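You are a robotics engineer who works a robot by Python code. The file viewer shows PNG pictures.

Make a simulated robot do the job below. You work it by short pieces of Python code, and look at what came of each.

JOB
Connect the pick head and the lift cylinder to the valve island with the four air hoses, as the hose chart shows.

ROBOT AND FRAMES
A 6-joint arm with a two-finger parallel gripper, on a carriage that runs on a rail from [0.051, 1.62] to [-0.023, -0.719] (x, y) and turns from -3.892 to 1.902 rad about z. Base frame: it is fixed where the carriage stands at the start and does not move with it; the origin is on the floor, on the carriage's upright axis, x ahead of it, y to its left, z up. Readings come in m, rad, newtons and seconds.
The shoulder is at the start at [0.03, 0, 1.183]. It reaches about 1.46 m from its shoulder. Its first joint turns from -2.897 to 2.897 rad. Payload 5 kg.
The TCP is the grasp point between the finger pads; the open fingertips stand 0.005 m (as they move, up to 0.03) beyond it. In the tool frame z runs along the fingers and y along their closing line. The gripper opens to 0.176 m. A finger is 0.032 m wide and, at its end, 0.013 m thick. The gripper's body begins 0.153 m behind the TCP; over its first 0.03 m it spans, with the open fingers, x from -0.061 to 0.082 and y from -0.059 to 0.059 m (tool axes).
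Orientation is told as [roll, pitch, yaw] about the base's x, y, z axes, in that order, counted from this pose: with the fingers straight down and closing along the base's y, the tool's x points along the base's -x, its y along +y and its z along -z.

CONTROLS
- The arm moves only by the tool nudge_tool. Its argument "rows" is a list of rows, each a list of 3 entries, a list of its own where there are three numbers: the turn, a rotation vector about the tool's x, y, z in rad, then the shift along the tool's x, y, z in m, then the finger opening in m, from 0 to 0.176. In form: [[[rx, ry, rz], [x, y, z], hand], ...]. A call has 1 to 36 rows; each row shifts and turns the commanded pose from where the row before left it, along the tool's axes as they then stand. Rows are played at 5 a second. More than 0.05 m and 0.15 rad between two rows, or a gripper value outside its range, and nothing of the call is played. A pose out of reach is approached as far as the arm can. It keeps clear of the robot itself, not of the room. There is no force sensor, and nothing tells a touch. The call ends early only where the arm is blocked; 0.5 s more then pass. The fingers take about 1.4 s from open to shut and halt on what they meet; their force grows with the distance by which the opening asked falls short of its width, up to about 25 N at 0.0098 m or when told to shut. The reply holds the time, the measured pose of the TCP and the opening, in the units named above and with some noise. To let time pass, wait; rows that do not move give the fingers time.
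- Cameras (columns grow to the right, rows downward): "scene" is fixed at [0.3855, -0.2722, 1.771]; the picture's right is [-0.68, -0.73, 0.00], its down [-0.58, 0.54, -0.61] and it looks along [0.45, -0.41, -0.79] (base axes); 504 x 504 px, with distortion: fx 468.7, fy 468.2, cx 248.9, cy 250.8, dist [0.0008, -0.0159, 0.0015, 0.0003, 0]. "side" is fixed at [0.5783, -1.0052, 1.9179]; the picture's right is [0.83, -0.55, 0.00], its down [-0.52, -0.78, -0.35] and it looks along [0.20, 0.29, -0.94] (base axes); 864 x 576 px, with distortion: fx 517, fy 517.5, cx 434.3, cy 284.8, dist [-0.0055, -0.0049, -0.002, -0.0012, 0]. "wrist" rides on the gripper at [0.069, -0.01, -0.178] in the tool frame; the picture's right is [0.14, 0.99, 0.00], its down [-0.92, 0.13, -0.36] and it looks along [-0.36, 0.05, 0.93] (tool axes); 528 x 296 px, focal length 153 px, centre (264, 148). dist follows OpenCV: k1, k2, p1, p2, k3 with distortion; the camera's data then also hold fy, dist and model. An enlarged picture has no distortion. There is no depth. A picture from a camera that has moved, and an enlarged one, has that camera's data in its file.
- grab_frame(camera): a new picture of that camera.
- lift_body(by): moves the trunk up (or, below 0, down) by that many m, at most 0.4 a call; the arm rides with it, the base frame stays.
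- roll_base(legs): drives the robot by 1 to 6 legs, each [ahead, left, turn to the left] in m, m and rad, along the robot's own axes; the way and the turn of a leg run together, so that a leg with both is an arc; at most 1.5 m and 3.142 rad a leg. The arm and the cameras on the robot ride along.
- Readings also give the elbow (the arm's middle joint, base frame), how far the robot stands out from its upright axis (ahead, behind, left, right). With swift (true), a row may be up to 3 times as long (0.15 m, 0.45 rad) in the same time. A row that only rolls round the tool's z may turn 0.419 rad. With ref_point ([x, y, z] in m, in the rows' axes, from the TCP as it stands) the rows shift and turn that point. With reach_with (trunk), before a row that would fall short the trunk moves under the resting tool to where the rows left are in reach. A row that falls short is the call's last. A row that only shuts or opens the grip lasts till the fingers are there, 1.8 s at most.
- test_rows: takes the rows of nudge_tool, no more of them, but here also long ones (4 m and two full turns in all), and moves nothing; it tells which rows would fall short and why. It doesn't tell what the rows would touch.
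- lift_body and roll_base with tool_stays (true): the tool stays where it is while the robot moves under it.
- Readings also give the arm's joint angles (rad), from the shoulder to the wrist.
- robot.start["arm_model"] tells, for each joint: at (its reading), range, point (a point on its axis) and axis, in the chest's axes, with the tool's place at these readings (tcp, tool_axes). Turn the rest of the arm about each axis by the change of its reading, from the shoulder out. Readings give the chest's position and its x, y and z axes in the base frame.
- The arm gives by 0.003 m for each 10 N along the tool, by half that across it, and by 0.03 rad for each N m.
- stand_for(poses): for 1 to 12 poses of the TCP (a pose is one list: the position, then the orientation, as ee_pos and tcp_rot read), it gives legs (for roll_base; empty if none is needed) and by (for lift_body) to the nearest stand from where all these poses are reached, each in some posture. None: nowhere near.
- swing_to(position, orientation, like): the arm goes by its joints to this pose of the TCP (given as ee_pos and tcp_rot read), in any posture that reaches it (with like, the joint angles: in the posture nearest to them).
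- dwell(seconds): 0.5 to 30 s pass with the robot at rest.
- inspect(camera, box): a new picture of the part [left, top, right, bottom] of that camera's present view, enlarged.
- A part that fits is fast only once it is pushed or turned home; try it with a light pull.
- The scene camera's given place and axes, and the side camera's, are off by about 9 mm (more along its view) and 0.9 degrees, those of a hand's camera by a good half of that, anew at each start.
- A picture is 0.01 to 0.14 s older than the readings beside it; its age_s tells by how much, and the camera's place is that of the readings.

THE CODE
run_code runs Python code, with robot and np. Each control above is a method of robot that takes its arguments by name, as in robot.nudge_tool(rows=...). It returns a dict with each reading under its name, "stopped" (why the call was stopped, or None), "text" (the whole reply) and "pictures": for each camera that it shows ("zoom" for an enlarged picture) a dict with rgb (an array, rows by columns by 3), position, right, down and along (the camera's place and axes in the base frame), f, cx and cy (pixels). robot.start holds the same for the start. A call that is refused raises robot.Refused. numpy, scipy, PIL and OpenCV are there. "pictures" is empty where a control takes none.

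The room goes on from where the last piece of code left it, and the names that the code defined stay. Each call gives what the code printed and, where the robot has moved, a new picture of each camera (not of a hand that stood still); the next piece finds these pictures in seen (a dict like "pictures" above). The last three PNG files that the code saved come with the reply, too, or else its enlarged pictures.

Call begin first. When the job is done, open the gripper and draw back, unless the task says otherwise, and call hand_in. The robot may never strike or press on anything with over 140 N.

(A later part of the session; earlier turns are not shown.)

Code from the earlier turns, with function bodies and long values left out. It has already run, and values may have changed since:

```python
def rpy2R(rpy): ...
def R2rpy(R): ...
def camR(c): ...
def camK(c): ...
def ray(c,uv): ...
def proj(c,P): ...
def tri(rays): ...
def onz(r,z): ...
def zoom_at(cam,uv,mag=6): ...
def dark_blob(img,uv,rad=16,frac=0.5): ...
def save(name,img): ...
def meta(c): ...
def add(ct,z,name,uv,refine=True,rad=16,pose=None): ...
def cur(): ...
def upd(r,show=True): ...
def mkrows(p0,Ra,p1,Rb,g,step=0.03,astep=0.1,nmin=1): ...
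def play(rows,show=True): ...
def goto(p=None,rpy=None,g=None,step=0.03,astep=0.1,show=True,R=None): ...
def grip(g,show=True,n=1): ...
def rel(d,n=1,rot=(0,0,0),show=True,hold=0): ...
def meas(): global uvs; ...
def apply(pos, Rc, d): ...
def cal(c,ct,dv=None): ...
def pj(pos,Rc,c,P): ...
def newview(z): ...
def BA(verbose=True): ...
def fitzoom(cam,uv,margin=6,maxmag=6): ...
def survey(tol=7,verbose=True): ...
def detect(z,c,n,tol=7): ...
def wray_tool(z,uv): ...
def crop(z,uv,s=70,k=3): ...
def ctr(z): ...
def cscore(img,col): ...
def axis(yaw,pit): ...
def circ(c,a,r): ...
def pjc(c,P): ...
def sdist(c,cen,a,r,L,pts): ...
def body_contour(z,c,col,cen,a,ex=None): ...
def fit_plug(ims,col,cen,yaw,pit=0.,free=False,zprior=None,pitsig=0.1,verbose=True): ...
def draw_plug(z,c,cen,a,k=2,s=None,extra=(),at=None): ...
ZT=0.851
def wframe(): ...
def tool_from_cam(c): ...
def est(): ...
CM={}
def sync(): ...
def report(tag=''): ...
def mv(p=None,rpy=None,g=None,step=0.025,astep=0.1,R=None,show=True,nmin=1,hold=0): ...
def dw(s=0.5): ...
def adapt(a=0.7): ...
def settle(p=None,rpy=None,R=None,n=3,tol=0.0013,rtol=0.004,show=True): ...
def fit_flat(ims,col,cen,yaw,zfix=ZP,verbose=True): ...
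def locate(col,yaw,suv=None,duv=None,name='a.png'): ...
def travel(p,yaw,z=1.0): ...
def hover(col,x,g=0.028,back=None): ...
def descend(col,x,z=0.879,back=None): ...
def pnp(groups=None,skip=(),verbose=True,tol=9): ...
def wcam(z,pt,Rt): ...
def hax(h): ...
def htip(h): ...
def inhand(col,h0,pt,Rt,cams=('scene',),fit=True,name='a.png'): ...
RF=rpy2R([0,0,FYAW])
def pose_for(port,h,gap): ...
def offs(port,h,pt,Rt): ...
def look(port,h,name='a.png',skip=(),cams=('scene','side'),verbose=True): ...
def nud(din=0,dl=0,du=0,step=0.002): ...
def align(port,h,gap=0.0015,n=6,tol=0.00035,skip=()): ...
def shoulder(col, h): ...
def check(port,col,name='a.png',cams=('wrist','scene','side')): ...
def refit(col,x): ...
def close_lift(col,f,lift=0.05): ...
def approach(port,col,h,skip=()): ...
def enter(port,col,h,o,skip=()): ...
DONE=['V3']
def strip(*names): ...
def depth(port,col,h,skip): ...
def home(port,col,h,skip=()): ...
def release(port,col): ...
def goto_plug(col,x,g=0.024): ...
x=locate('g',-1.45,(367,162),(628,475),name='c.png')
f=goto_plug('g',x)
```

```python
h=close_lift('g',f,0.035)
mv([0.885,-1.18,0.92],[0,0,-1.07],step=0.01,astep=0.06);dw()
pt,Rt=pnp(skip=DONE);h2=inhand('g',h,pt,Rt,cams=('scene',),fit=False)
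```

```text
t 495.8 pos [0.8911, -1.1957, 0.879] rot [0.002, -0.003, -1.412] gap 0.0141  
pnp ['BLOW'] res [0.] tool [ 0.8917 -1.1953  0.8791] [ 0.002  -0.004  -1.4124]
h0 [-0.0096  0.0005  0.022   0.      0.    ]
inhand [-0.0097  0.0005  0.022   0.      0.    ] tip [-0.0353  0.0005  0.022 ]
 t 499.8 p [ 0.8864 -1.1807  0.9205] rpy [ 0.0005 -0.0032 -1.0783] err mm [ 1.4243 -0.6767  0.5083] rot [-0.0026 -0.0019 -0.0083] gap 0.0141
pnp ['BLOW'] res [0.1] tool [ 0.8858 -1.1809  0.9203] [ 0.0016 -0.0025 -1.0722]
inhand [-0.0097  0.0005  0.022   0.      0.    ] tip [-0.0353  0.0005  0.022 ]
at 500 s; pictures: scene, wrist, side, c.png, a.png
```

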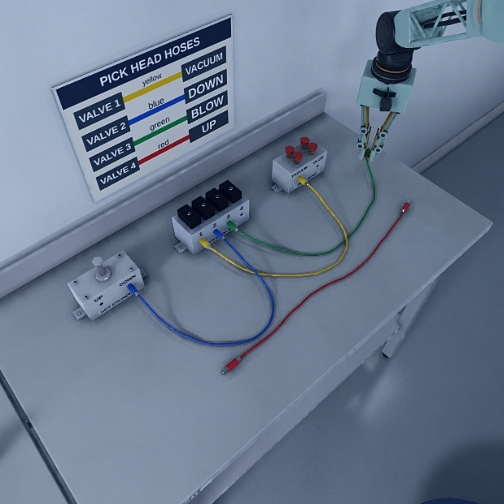

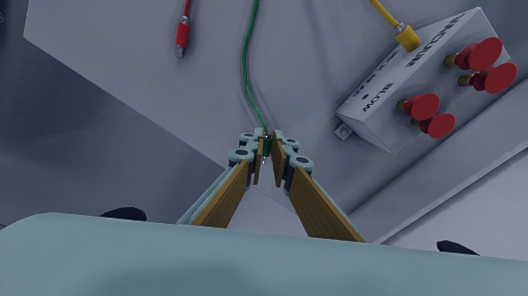

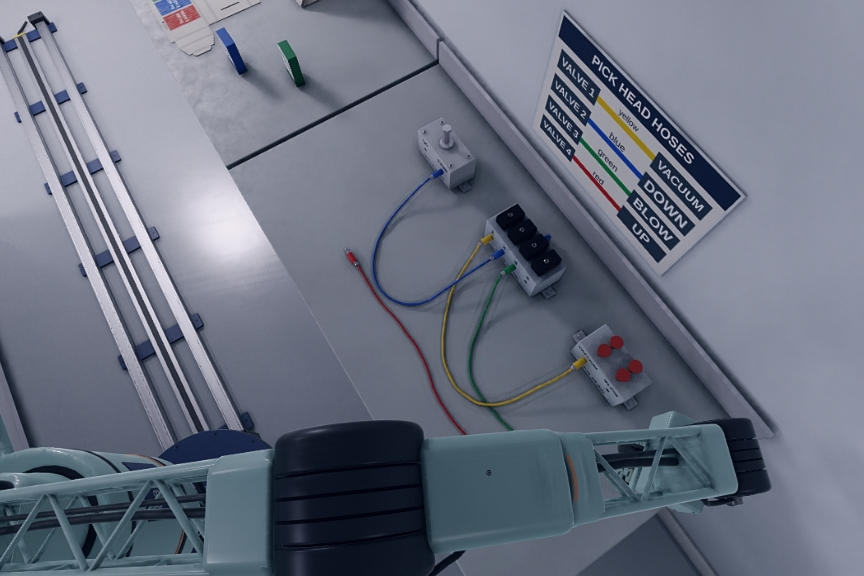

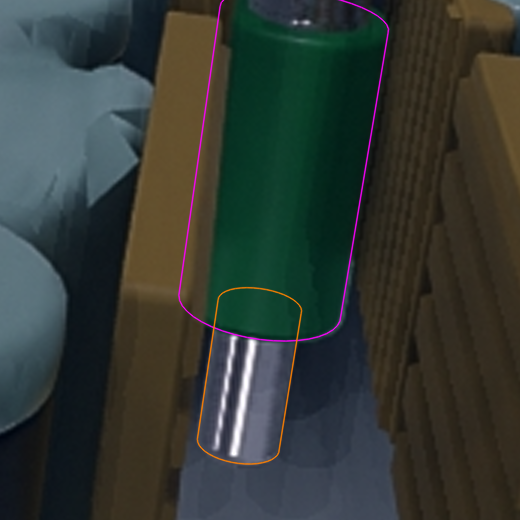

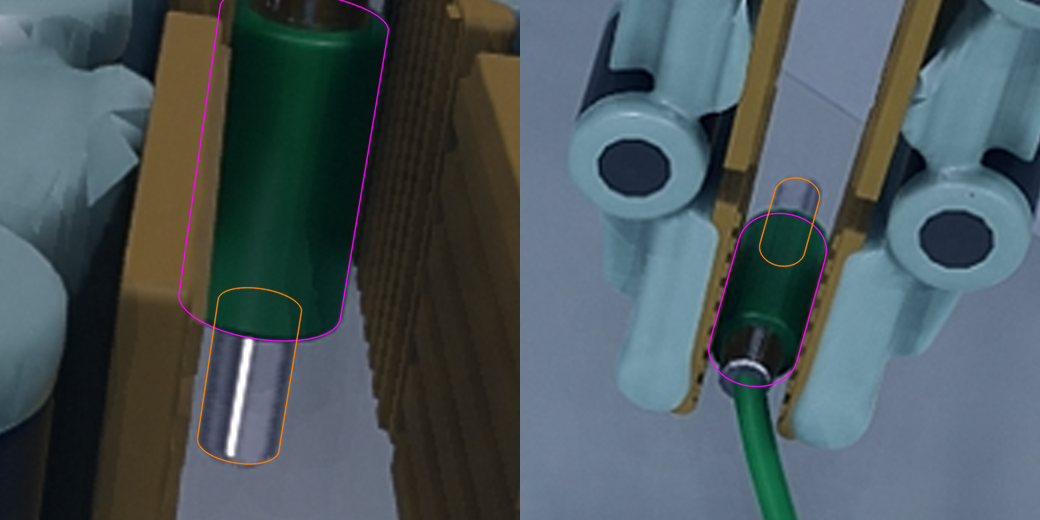

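```python
h=np.array([-0.0094,0.0005,0.0213,0,0])
mv([0.885,-1.12,0.925],[0,0,-0.45],step=0.008,astep=0.05,show=False)
mv(pose_for('BLOW',h,0.035)+[0,0,0.008],R=RF,step=0.008,astep=0.05);dw();adapt(0.9)
o=approach('BLOW','g',h,skip=DONE)
o=enter('BLOW','g',h,o,skip=DONE)
strip('a.png','b.png','c.png')
```

```text
t 505.5 p [ 0.8873 -1.0558  0.9206] rpy [-0.0011 -0.0035 -0.0333] err mm [ 1.731  -1.6512  1.0103] rot [-0.0013 -0.0035 -0.0031] gap 0.0141
settled(2) t 509.7 p [ 0.9093 -1.0547  0.913 ] rpy [ 0.0021 -0.0033 -0.0363] err mm [0.792  0.1777 1.4176] rot [ 0.0019 -0.0034 -0.006 ] gap 0.0141
pnp ['V4', 's4'] res [0.2 0.5] tool [ 0.909  -1.0546  0.9123] [ 0.0017 -0.0034 -0.0361]
tip rel. port mm (in,left,up) [-11.4975   0.1824   0.8712] rot [ 0.0015 -0.0035 -0.0058] cmd [-12.   0.   0.] gap 0.0141
slip -5e-05
tip rel. port mm (in,left,up) [-2.6754  2.2583 -0.8941] rot [ 0.0005 -0.0039 -0.0046] cmd [-4.5025 -0.1459 -0.697 ] gap 0.0141
tip rel. port mm (in,left,up) [-2.377  -0.1737  0.5103] rot [ 0.0022 -0.0033 -0.0042] cmd [-3.5622 -1.8397 -0.0264] gap 0.0141
tip rel. port mm (in,left,up) [-1.6811 -0.2944 -0.1441] rot [ 0.0008 -0.005  -0.0038] cmd [-2.8606 -1.7094 -0.4092] gap 0.0141
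tip rel. port mm (in,left,up) [-1.6807 -0.2905 -0.1458] rot [ 0.0008 -0.005  -0.0038] cmd [-2.8606 -1.7094 -0.4092] gap 0.0141
tip rel. port mm (in,left,up) [ 0.7    -0.0013  0.2645] rot [ 0.0023 -0.0036 -0.004 ] cmd [-0.1799 -1.7094 -0.4092] gap 0.0141
tip rel. port mm (in,left,up) [3.0457 0.3897 1.0337] rot [-0.0002 -0.0041 -0.0048] cmd [ 2.8201 -1.7094 -0.4092] gap 0.0139
slip -5e-05
at 516 s; pictures: scene, wrist, side, strip.png
```

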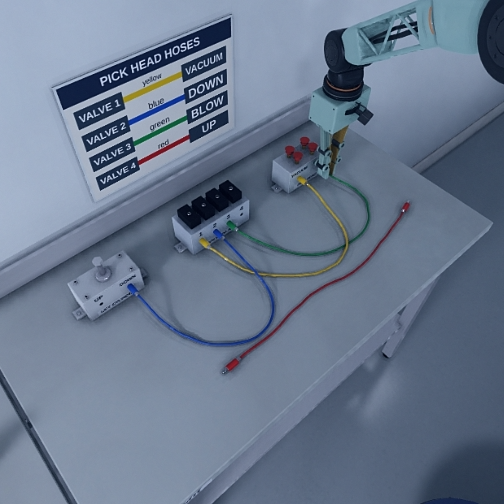

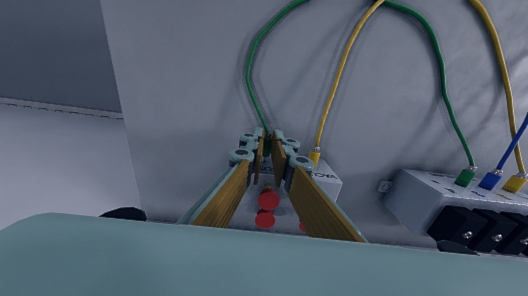

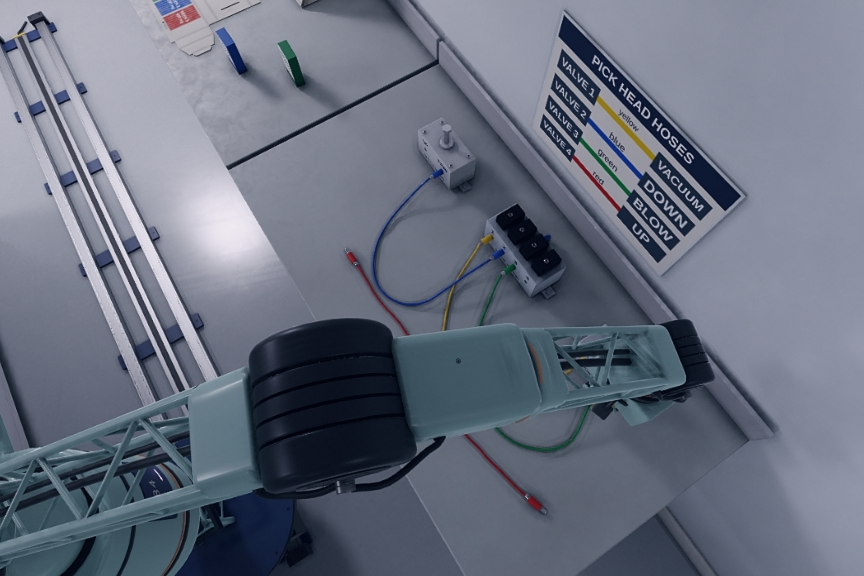

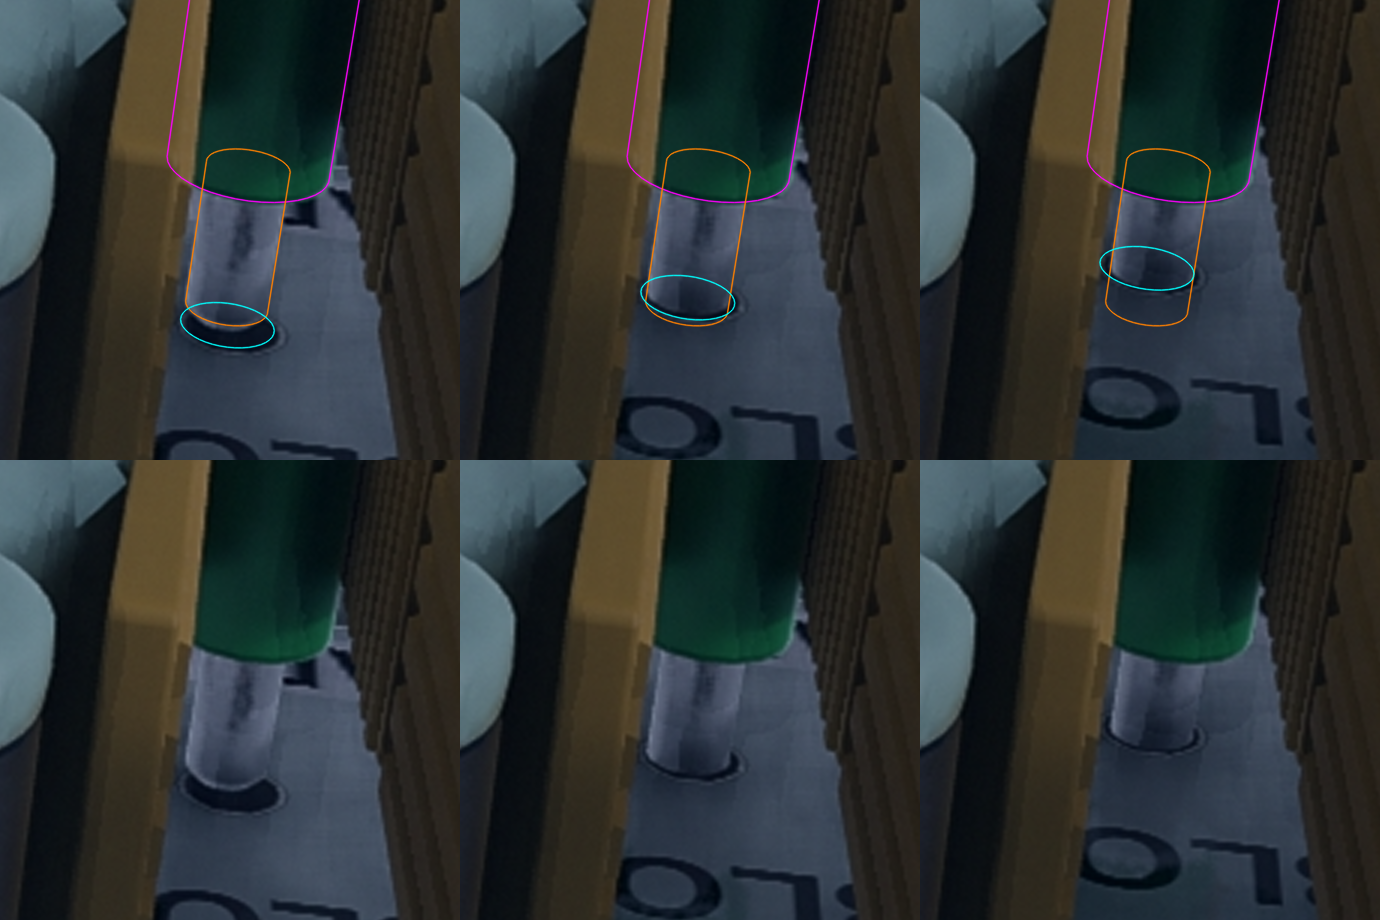

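```python
ok=home('BLOW','g',h,DONE);print(ok)
if ok: release('BLOW','g')
```

```text
tip rel. port mm (in,left,up) [3.0453 0.3875 1.0347] rot [-0.0002 -0.0041 -0.0048] cmd [ 2.8201 -1.7094 -0.4092] gap 0.0139
    depth 3.15 slip -0.10 lag -0.23
tip rel. port mm (in,left,up) [7.7034 0.7962 0.3044] rot [ 0.0018  0.0068 -0.0002] cmd [ 8.8201 -1.7094 -0.4092] gap 0.0139
    depth 7.90 slip -0.20 lag 1.12
tip rel. port mm (in,left,up) [8.4231 0.3526 0.902 ] rot [ 0.0011  0.0078 -0.0006] cmd [11.3201 -1.7094 -0.4092] gap 0.0139
    depth 8.62 slip -0.20 lag 2.90
tip rel. port mm (in,left,up) [11.8952  0.5942  0.7543] rot [ 0.0003  0.0066 -0.0002] cmd [13.8201 -1.7094 -0.4092] gap 0.0139
    depth 12.00 slip -0.10 lag 1.92
tip rel. port mm (in,left,up) [12.8859  0.2609  0.6665] rot [0.003  0.009  0.0013] cmd [16.3201 -1.7094 -0.4092] gap 0.0139
    depth 12.89 slip 0.00 lag 3.43
tip rel. port mm (in,left,up) [12.9153  0.3048  0.629 ] rot [0.0035 0.0106 0.0015] cmd [18.1201 -1.7094 -0.4092] gap 0.0139
    depth 13.02 slip -0.10 lag 5.20
tip rel. port mm (in,left,up) [12.6092  0.174   0.8383] rot [ 0.0002 -0.0053 -0.0008] cmd [ 9.6901 -1.7094 -0.4092] gap 0.0139
    depth 12.61 slip 0.00 lag -2.92
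pull test held
tip rel. port mm (in,left,up) [12.9591  0.3611  0.5022] rot [0.0026 0.0064 0.0002] cmd [16.1901 -1.7094 -0.4092] gap 0.0139
    depth 13.06 slip -0.10 lag 3.23
tip rel. port mm (in,left,up) [12.6302  0.0047  0.6787] rot [ 0.0011 -0.0008 -0.001 ] cmd [12.7339 -1.7094 -0.4092] gap 0.0139
    depth 12.73 slip -0.10 lag 0.10
True
t 526.9 pos [0.9343, -1.056, 0.9105] rot [0.0, -0.001, -0.028] gap 0.0225
at 532 s; pictures: scene, wrist, side, a.png
```

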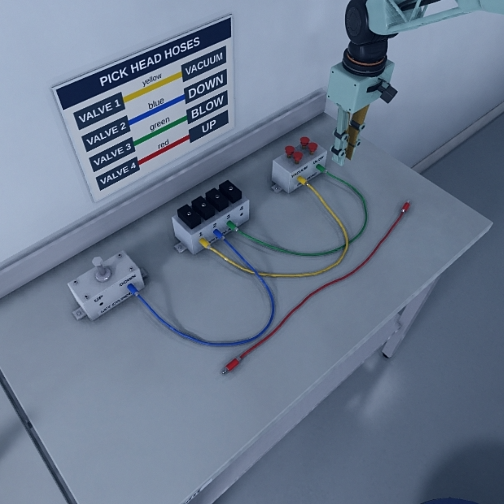

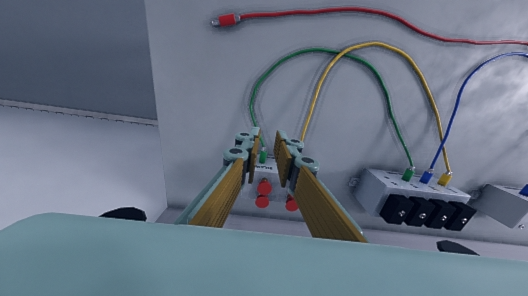

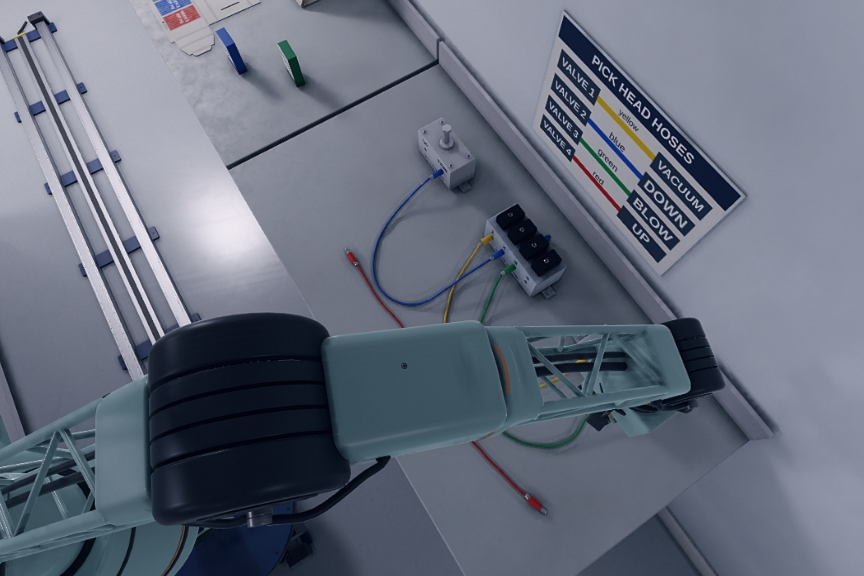

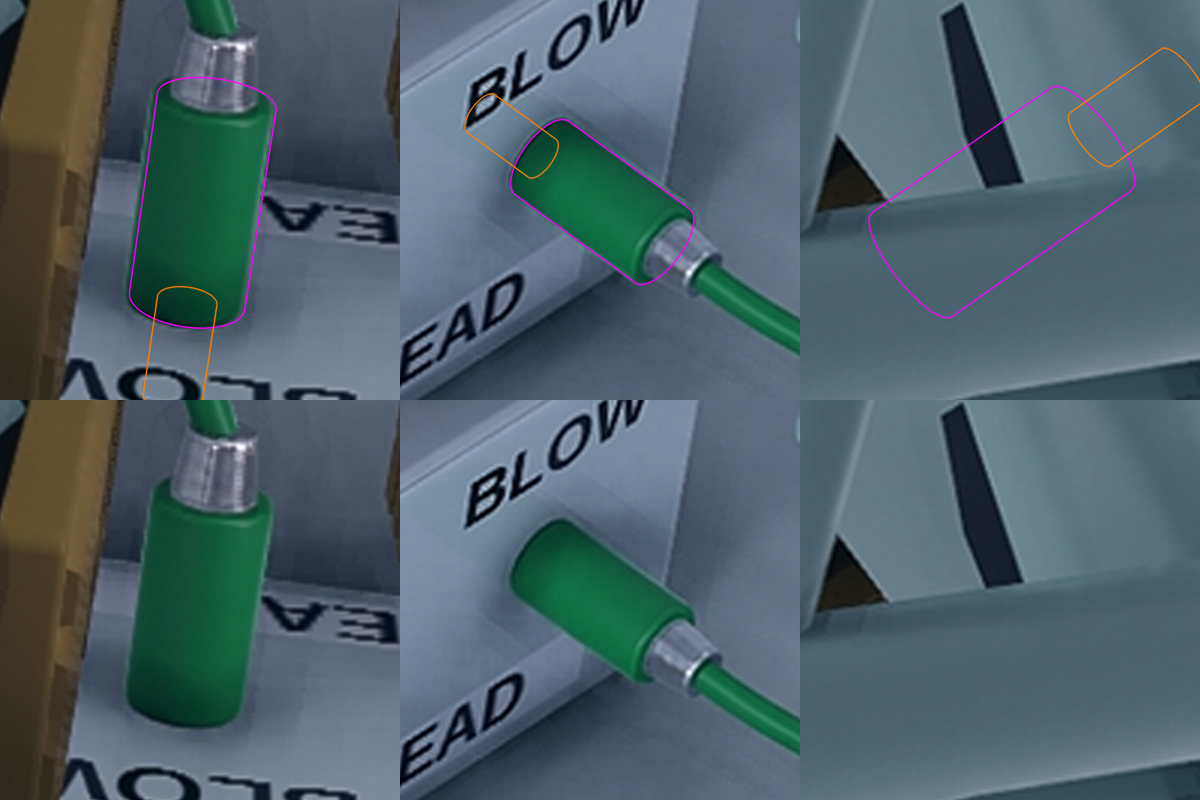

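```python
x=locate('r',1.65,(233,365),(352,258),name='c.png')
f=goto_plug('r',x)
```

```text
r [ 0.6905 -0.5102  0.8579  1.5616  0.    ] med 0.38
settled(2) t 542.4 p [ 0.6902 -0.5193  0.9142] rpy [-0.0063  0.0006  1.566 ] err mm [-0.2876  0.2062 -0.8017] rot [-0.0006 -0.0063  0.0044] gap 0.0236
r [ 0.6915 -0.5096  0.8577  1.5645  0.    ] med 0.38
agree 0.0012030891523985819 -0.002939058485238233
settled(1) t 544.5 p [ 0.6915 -0.5203  0.8918] rpy [-0.0029  0.002   1.5646] err mm [ 0.502  -1.1027 -0.1856] rot [-0.002  -0.0029  0.0016] gap 0.0236
 t 545.9 p [ 0.6912 -0.5186  0.8801] rpy [-0.0019  0.0014  1.5678] err mm [0.1981 0.6346 1.5887] rot [-0.0014 -0.0019  0.0048] gap 0.0236
r [ 0.6918 -0.5087  0.8577  1.5658  0.    ] med 0.25
plug in tool [-0.0095  0.0002  0.0229] dyaw -0.0019552232498765143
at 546 s; pictures: scene, wrist, side, c.png, a.png, b.png
```

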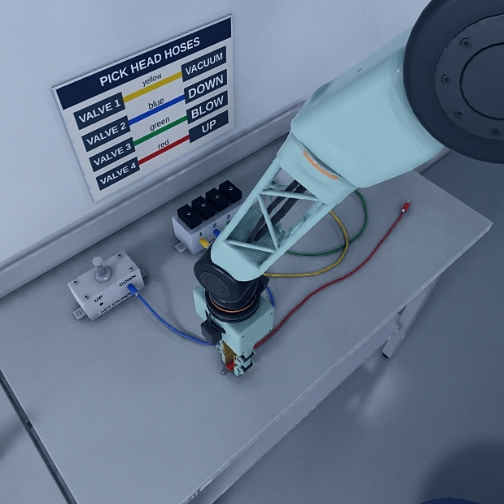

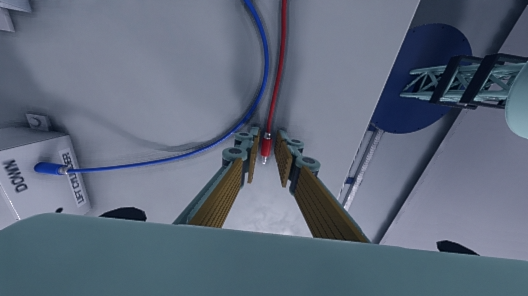

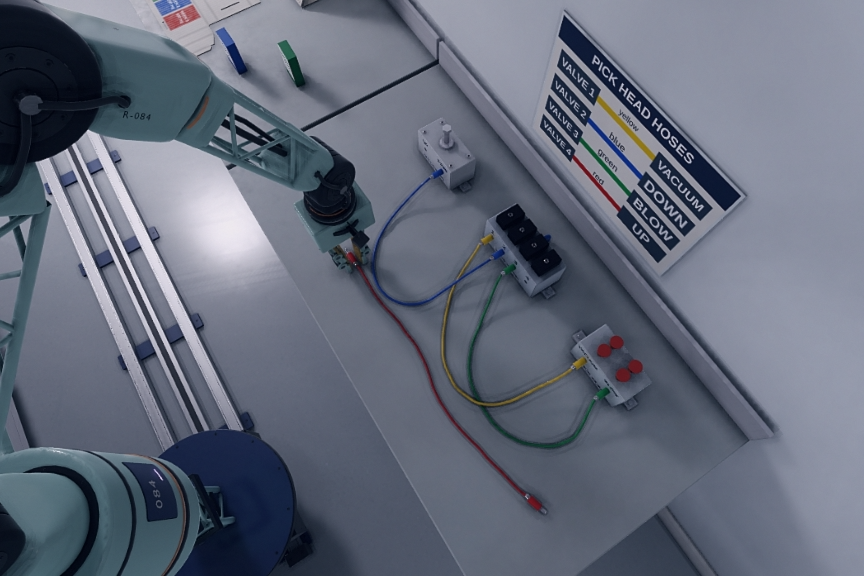

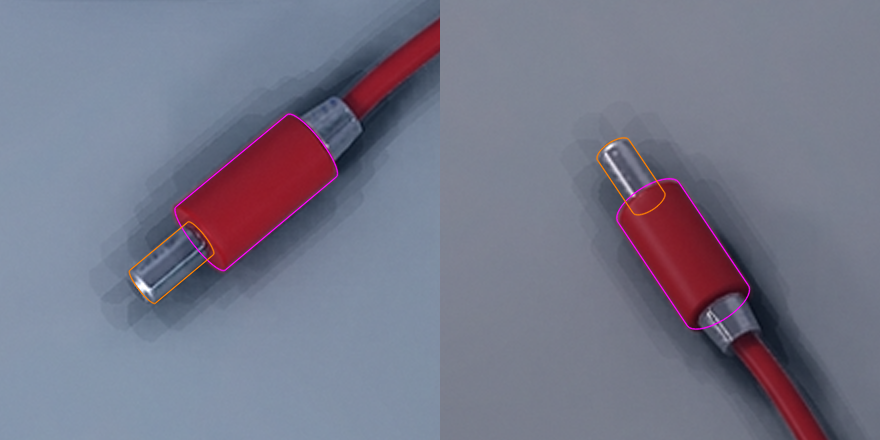

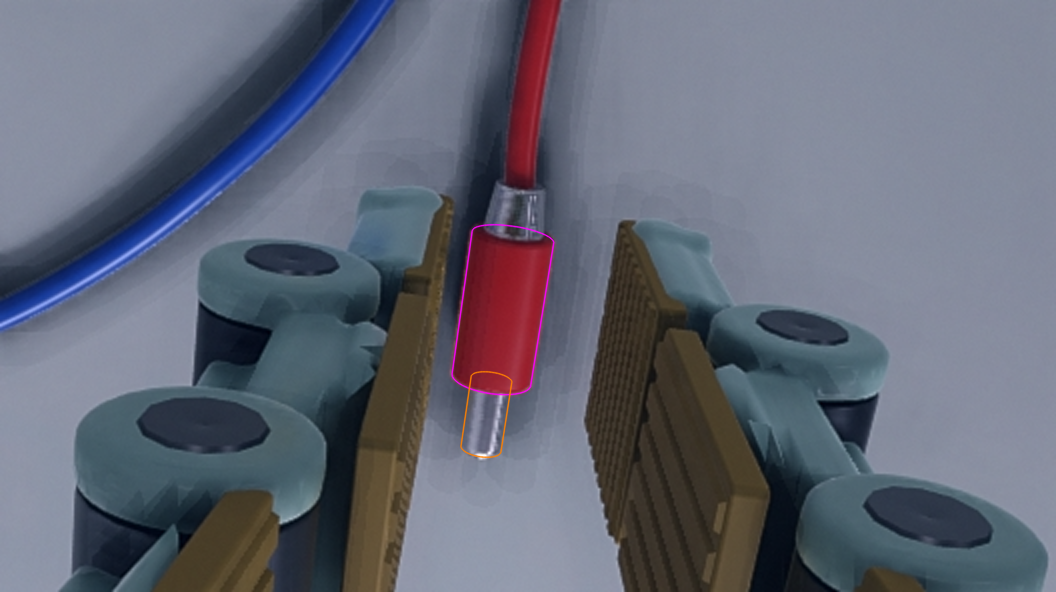

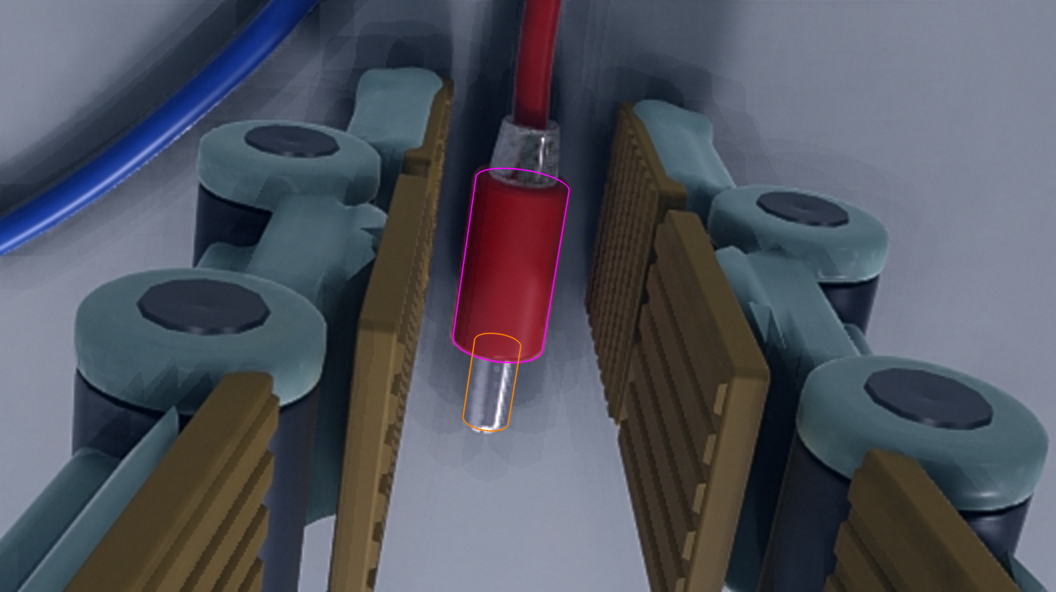

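```python
mv(CM['p']-[0,0,0.001],show=False);dw()
h=close_lift('r',f,0.03)
mv([0.69,-0.36,0.91],step=0.012,show=False);dw();adapt(0.8)
pt,Rt=pnp(skip=DONE);h=inhand('r',h,pt,Rt,cams=('scene',),fit=True)
```

```text
t 547.7 pos [0.6894, -0.5185, 0.8783] rot [0.003, -0.001, 1.564] gap 0.0134  
pnp [] res [] tool [ 0.6918 -0.5185  0.8779] [ 0.0033 -0.001   1.5625]
h0 [-0.0085  0.0005  0.02    0.      0.    ]
inhand [-0.008   0.0005  0.02    0.      0.    ] tip [-0.0337  0.0005  0.02  ]
pnp ['UP'] res [0.1] tool [ 0.689  -0.3616  0.9092] [ 0.0043 -0.0003  1.5632]
inhand [-0.0084  0.0006  0.0207  0.      0.    ] tip [-0.034   0.0006  0.0207]
at 554 s; pictures: scene, wrist, side, c.png, a.png
```

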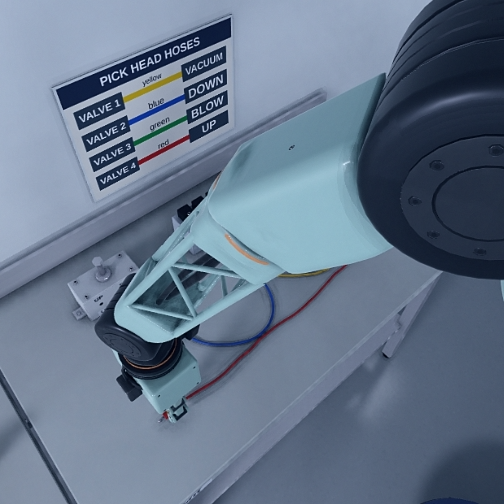

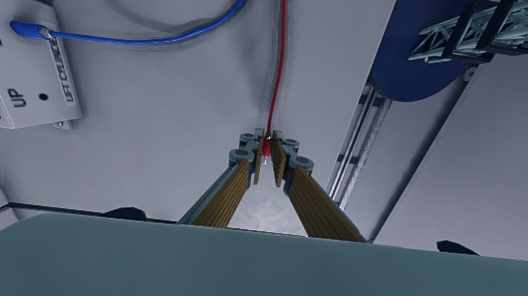

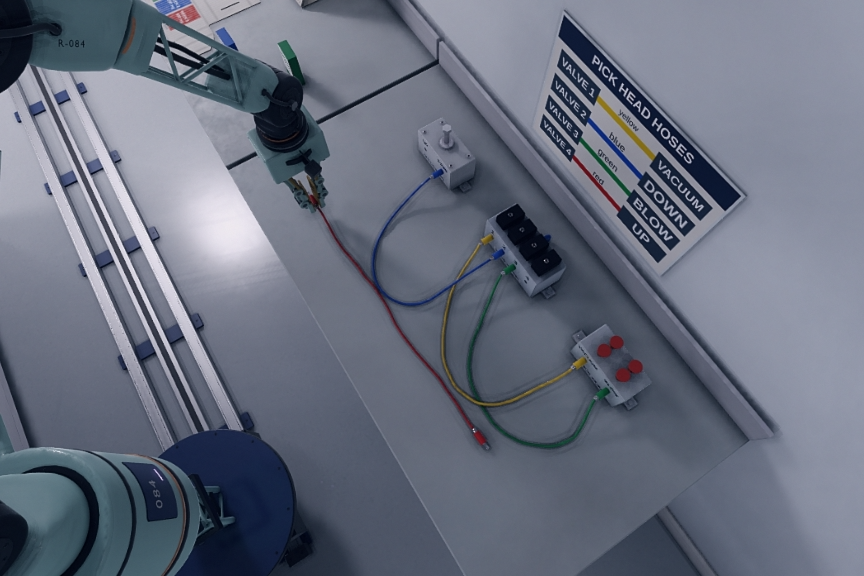

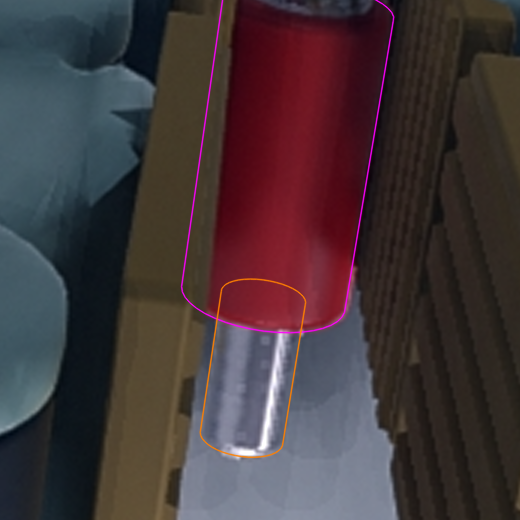

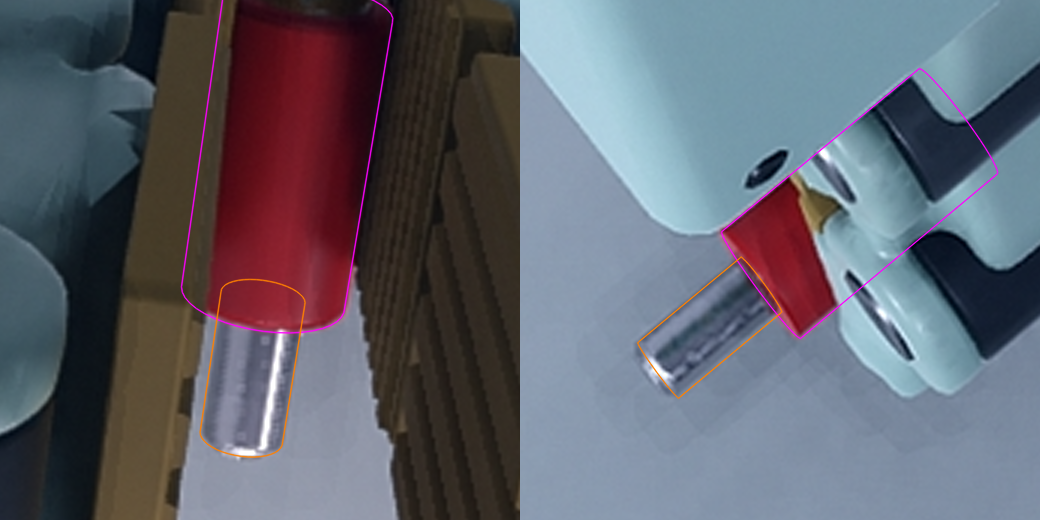

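```python
mv([0.74,-0.31,0.915],[0,0,1.1],step=0.01,astep=0.06,show=False)
mv([0.83,-0.33,0.92],[0,0,0.5],step=0.01,astep=0.06,show=False)
mv(pose_for('UP',h,0.045)+[0,0,0.01],R=RF,step=0.01,astep=0.06);dw();adapt(0.9)
o=approach('UP','r',h,skip=DONE)
o=enter('UP','r',h,o,skip=DONE)
strip('a.png','b.png','c.png')
```

```text
t 561.3 p [ 0.8972 -0.3805  0.9197] rpy [-0.0013 -0.004  -0.0271] err mm [ 0.2175  1.4234 -1.3404] rot [-0.0014 -0.0039  0.0032] gap 0.0138
settled(2) t 565.7 p [ 0.9297 -0.3817  0.9117] rpy [ 0.0033  0.0022 -0.0287] err mm [-0.1977  1.2942  0.6688] rot [0.0033 0.0021 0.0016] gap 0.0136
pnp ['cFL', 'cFR', 's1'] res [0.3 0.7 0.3] tool [ 0.9295 -0.3825  0.9112] [ 0.0027  0.0023 -0.028 ]
tip rel. port mm (in,left,up) [-12.493    0.6145   0.0966] rot [0.0028 0.0023 0.0023] cmd [-12.  -0.   0.] gap 0.0136
slip 0.00025
tip rel. port mm (in,left,up) [-3.1719 -0.199   0.1978] rot [0.0019 0.0017 0.003 ] cmd [-3.507  -0.4916 -0.0773] gap 0.0136
tip rel. port mm (in,left,up) [-2.0066  0.4076 -0.2728] rot [0.0032 0.0004 0.0031] cmd [-2.1695 -0.3423 -0.2257] gap 0.0136
tip rel. port mm (in,left,up) [-1.879   0.0606 -0.4621] rot [0.0032 0.0005 0.0033] cmd [-1.7642 -0.6481 -0.0211] gap 0.0136
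tip rel. port mm (in,left,up) [0.2237 2.0043 0.0387] rot [ 0.0021 -0.0005  0.0049] cmd [-1.4611 -0.6935  0.3255] gap 0.0136
tip rel. port mm (in,left,up) [-2.4737 -1.7944 -0.7019] rot [0.0023 0.0011 0.0023] cmd [-2.84   -2.1967  0.2965] gap 0.0136
tip rel. port mm (in,left,up) [-1.472  -0.7146 -0.7431] rot [0.0019 0.0019 0.0023] cmd [-2.0611 -0.8509  0.8229] gap 0.0136
tip rel. port mm (in,left,up) [-1.3449 -0.7565  0.66  ] rot [0.0025 0.001  0.0023] cmd [-2.0834 -0.315   1.3803] gap 0.0136
tip rel. port mm (in,left,up) [0.3872 0.3263 0.9755] rot [0.0035 0.0041 0.0033] cmd [ 0.2615 -0.315   1.3803] gap 0.0136
tip rel. port mm (in,left,up) [ 3.6039 -0.2242 -0.6008] rot [-0.0049  0.0073  0.0014] cmd [ 3.2615 -0.315   1.3803] gap 0.0136
slip 0.00025
at 576 s; pictures: scene, wrist, side, strip.png
```

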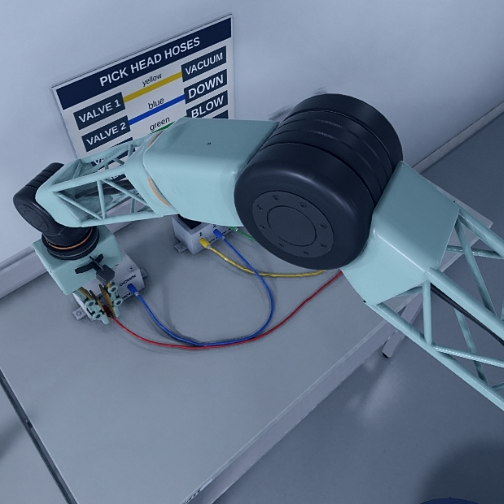

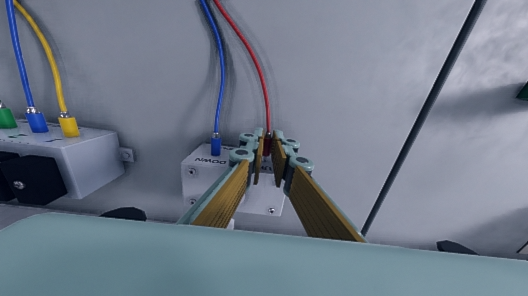

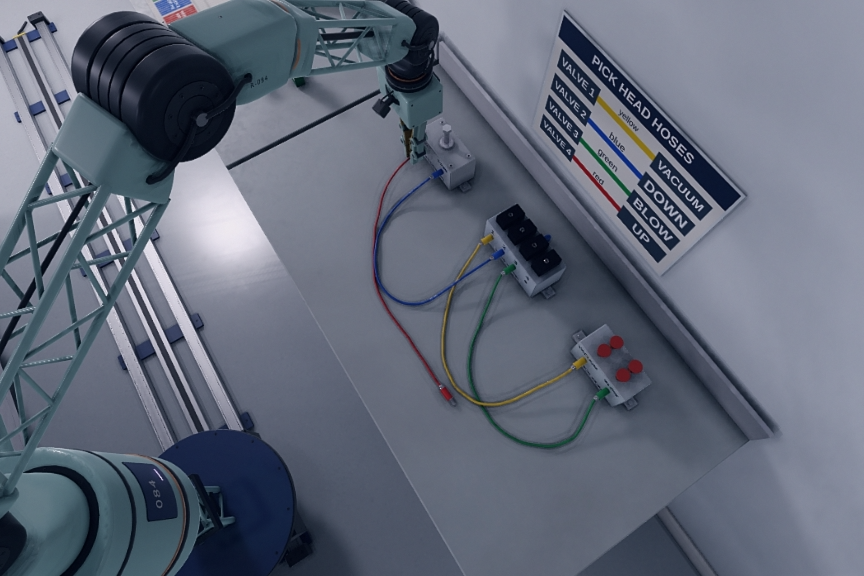

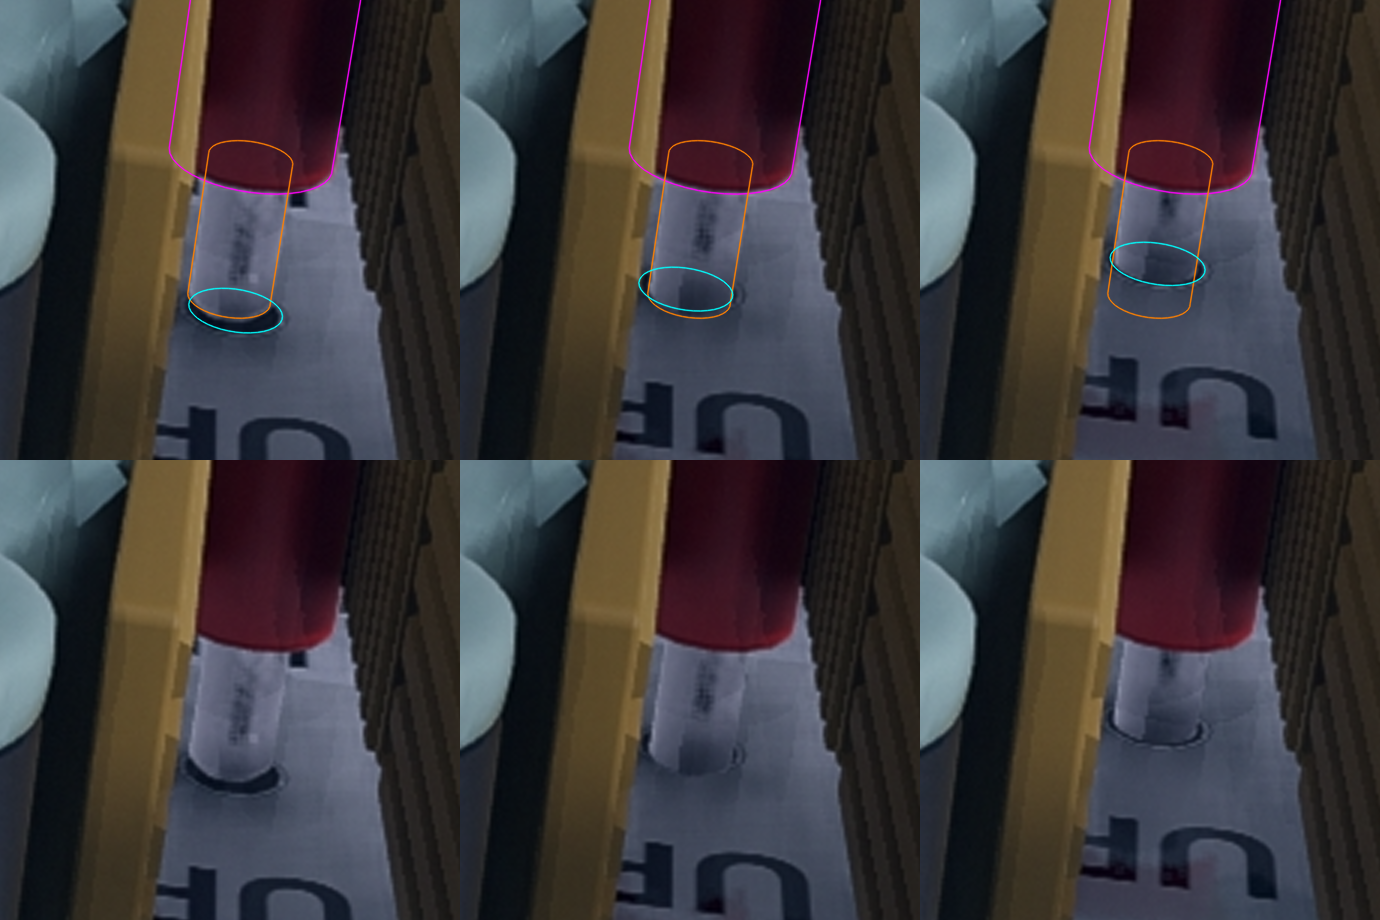

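```python
nud(0,0,-0.0012)
ok=home('UP','r',h,DONE);print(ok)
if ok: release('UP','r')
```

```text
tip rel. port mm (in,left,up) [ 3.5166 -0.1504 -0.3819] rot [-0.0036  0.0052  0.0017] cmd [ 3.2615 -0.315   0.1803] gap 0.0136
    depth 3.42 slip 0.10 lag -0.26
tip rel. port mm (in,left,up) [ 7.6455  0.0228 -0.082 ] rot [-0.0058  0.0081  0.0032] cmd [ 9.2615 -0.315   0.1803] gap 0.0136
    depth 7.55 slip 0.10 lag 1.62
tip rel. port mm (in,left,up) [ 9.7063 -0.5891 -1.0835] rot [-0.0048  0.0098  0.0032] cmd [11.7615 -0.315   0.1803] gap 0.0136
    depth 9.61 slip 0.10 lag 2.06
tip rel. port mm (in,left,up) [11.6286 -0.118  -0.3066] rot [-0.003   0.0081  0.0031] cmd [14.2615 -0.315   0.1803] gap 0.0136
    depth 11.53 slip 0.10 lag 2.63
tip rel. port mm (in,left,up) [13.7848 -0.2328 -0.781 ] rot [-0.0052  0.0119  0.0017] cmd [16.7615 -0.315   0.1803] gap 0.0136
    depth 13.68 slip 0.10 lag 2.98
tip rel. port mm (in,left,up) [13.3437  0.1002 -0.0526] rot [-0.005   0.0126  0.0022] cmd [18.5615 -0.315   0.1803] gap 0.0136
    depth 13.24 slip 0.10 lag 5.22
tip rel. port mm (in,left,up) [13.9175 -0.2385 -0.9427] rot [-0.0052  0.0176  0.0021] cmd [20.3615 -0.315   0.1803] gap 0.0136
    depth 13.72 slip 0.20 lag 6.44
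tip rel. port mm (in,left,up) [14.0153  0.0019 -0.7477] rot [-0.0039  0.0199  0.0025] cmd [22.1615 -0.315   0.1803] gap 0.0136
    depth 13.52 slip 0.50 lag 8.15
tip rel. port mm (in,left,up) [13.7314 -0.0037 -0.5055] rot [-0.0016 -0.0016  0.0029] cmd [10.7601 -0.315   0.1803] gap 0.0136
    depth 13.23 slip 0.50 lag -2.97
pull test held
tip rel. port mm (in,left,up) [14.1226 -0.0197 -0.7733] rot [-0.0032  0.0116  0.0023] cmd [17.2601 -0.315   0.1803] gap 0.0136
    depth 13.72 slip 0.40 lag 3.14
tip rel. port mm (in,left,up) [14.3216 -0.3402 -1.3779] rot [-0.0026  0.0042  0.0043] cmd [13.8674 -0.315   0.1803] gap 0.0136
    depth 13.82 slip 0.50 lag -0.45
True
t 589.8 pos [0.9557, -0.3846, 0.91] rot [-0.002, 0.004, -0.036] gap 0.0224
at 595 s; pictures: scene, wrist, side, a.png
```

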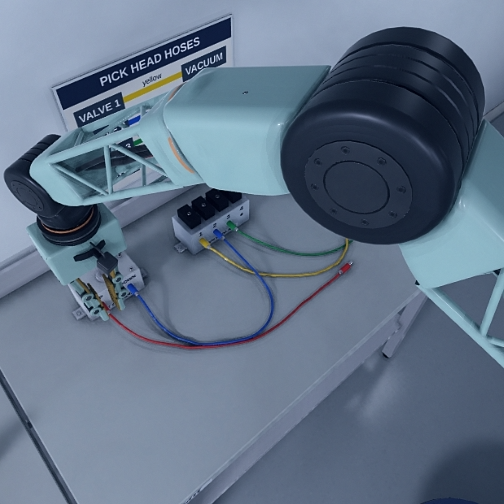

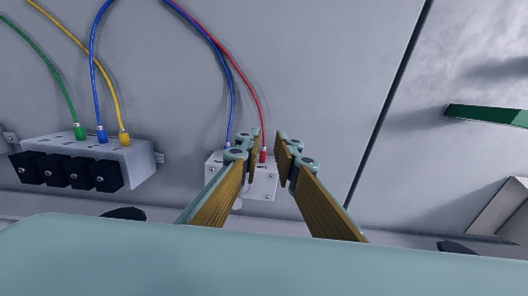

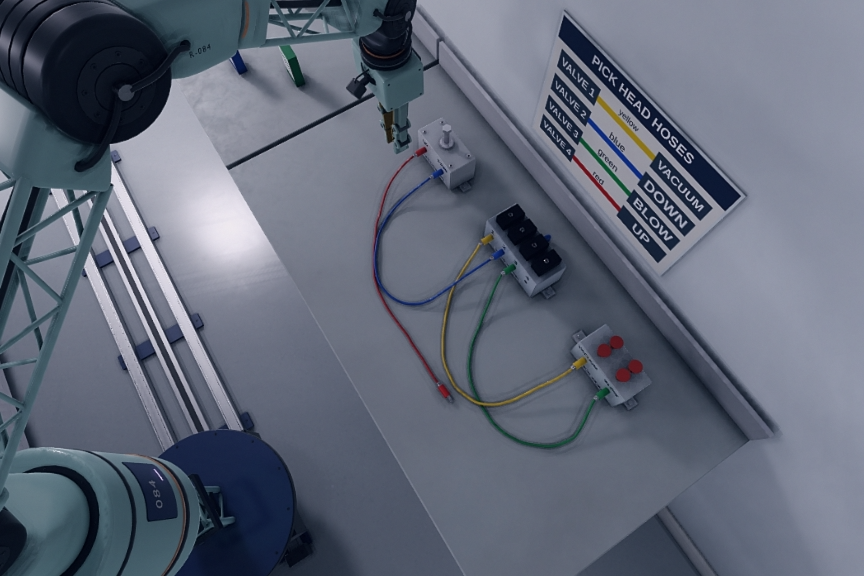

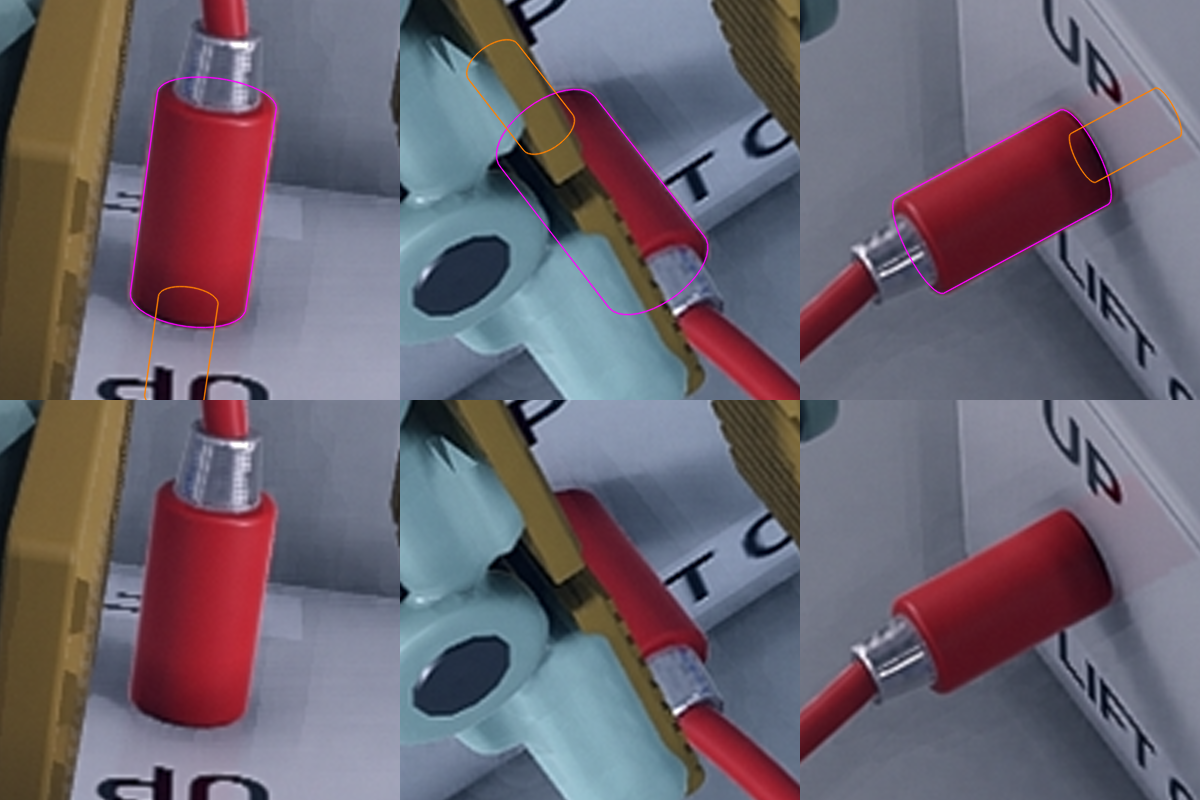

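```python
x=locate('r',-1.6,(346,268),(444,391),name='c.png')
zd=zoom_at('side',(450,380),5);c=cal(zd,'side')
s=cscore(zd['rgb'],'y');m=s>0.5*np.percentile(s,99.7)
for v in range(120,420,40):
    u=np.nonzero(m[v,:600])[0]
    if len(u): print(v,onz(ray(c,(u.mean(),v)),ZT+0.005))
save('a.png',zd['rgb'])
save('b.png',zoom_at('side',(395,260),4)['rgb'])
```

```text
r [ 0.692  -0.8695  0.8579 -1.5464  0.    ] med 0.28
120 [ 0.7433 -0.7914  0.856 ]
160 [ 0.7334 -0.8056  0.856 ]
200 [ 0.7264 -0.8215  0.856 ]
240 [ 0.7216 -0.8387  0.856 ]
280 [ 0.7183 -0.8568  0.856 ]
320 [ 0.7167 -0.8757  0.856 ]
360 [ 0.7224 -0.8995  0.856 ]
400 [ 0.7368 -0.9289  0.856 ]
at 595 s; pictures: c.png, a.png, b.png
```

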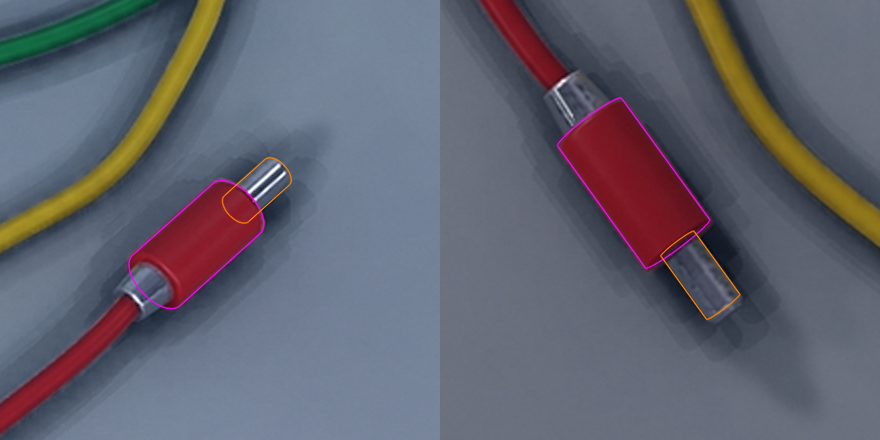

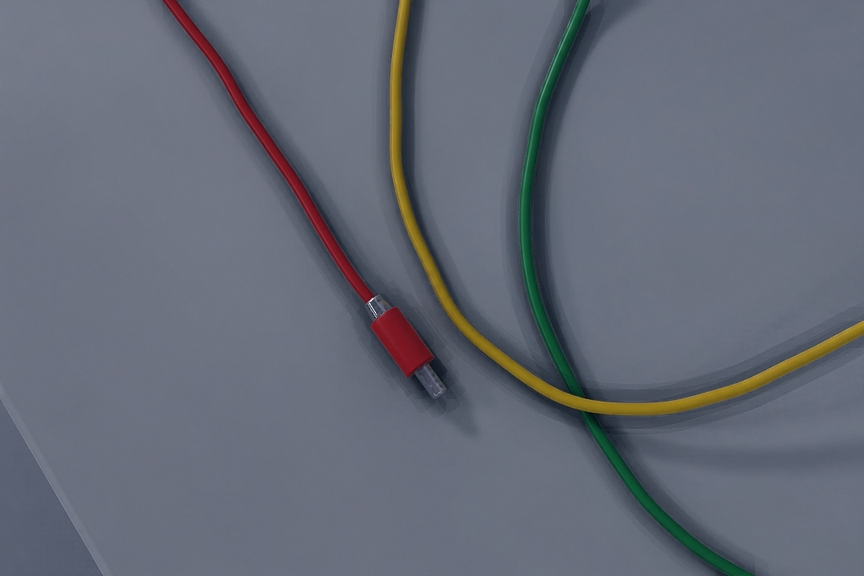

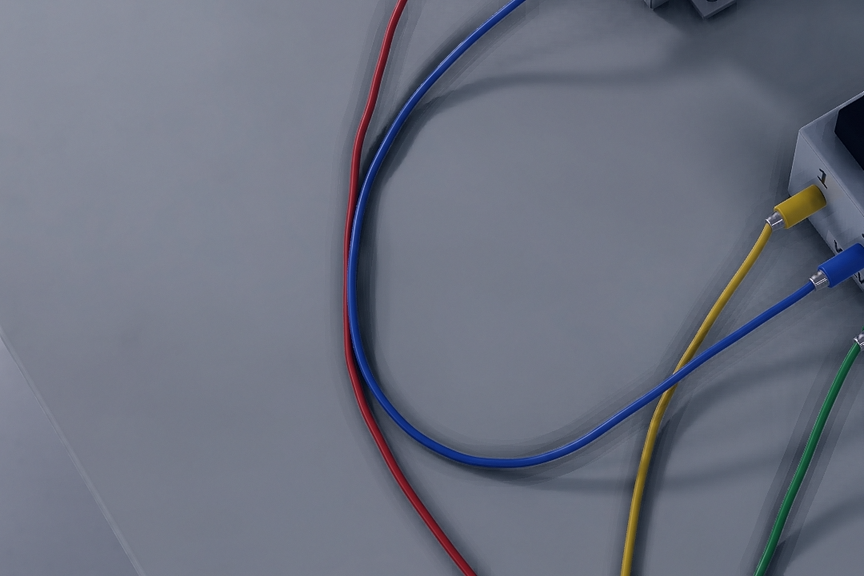

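```python
f=hover('r',x,g=0.020)
print(f[:2]-x[:2],f[3]-x[3])
x2=x.copy();x2[:2]=(x[:2]+f[:2])/2;x2[3]=(x[3]+f[3])/2
x3=x2.copy();x3[0]-=0.0012
descend('r',x3,z=0.8785);f=x2
```

```text
settled(2) t 604.7 p [ 0.6917 -0.8591  0.9157] rpy [-0.0017  0.0015 -1.5412] err mm [-0.0608  1.131   0.7351] rot [0.0015 0.0017 0.0052] gap 0.02
r [ 0.6935 -0.8689  0.8577 -1.5456  0.    ] med 0.24
[0.0015 0.0006] 0.0008019833667192167
settled(0) t 605.9 p [ 0.6909 -0.8604  0.8913] rpy [-0.0018 -0.0002 -1.5427] err mm [-0.4578 -0.4798 -0.7068] rot [-0.0002  0.0018  0.0033] gap 0.02
 t 607.3 p [ 0.6908 -0.8576  0.8788] rpy [-0.0009 -0.0012 -1.5409] err mm [-0.5174  2.3401  0.2829] rot [-0.0012  0.0009  0.005 ] gap 0.02
r [ 0.6932 -0.8692  0.8577 -1.5527  0.    ] med 0.28
plug in tool [-0.0122  0.0017  0.0212] dyaw -0.011712179774119758
at 607 s; pictures: scene, wrist, side, a.png, b.png
```

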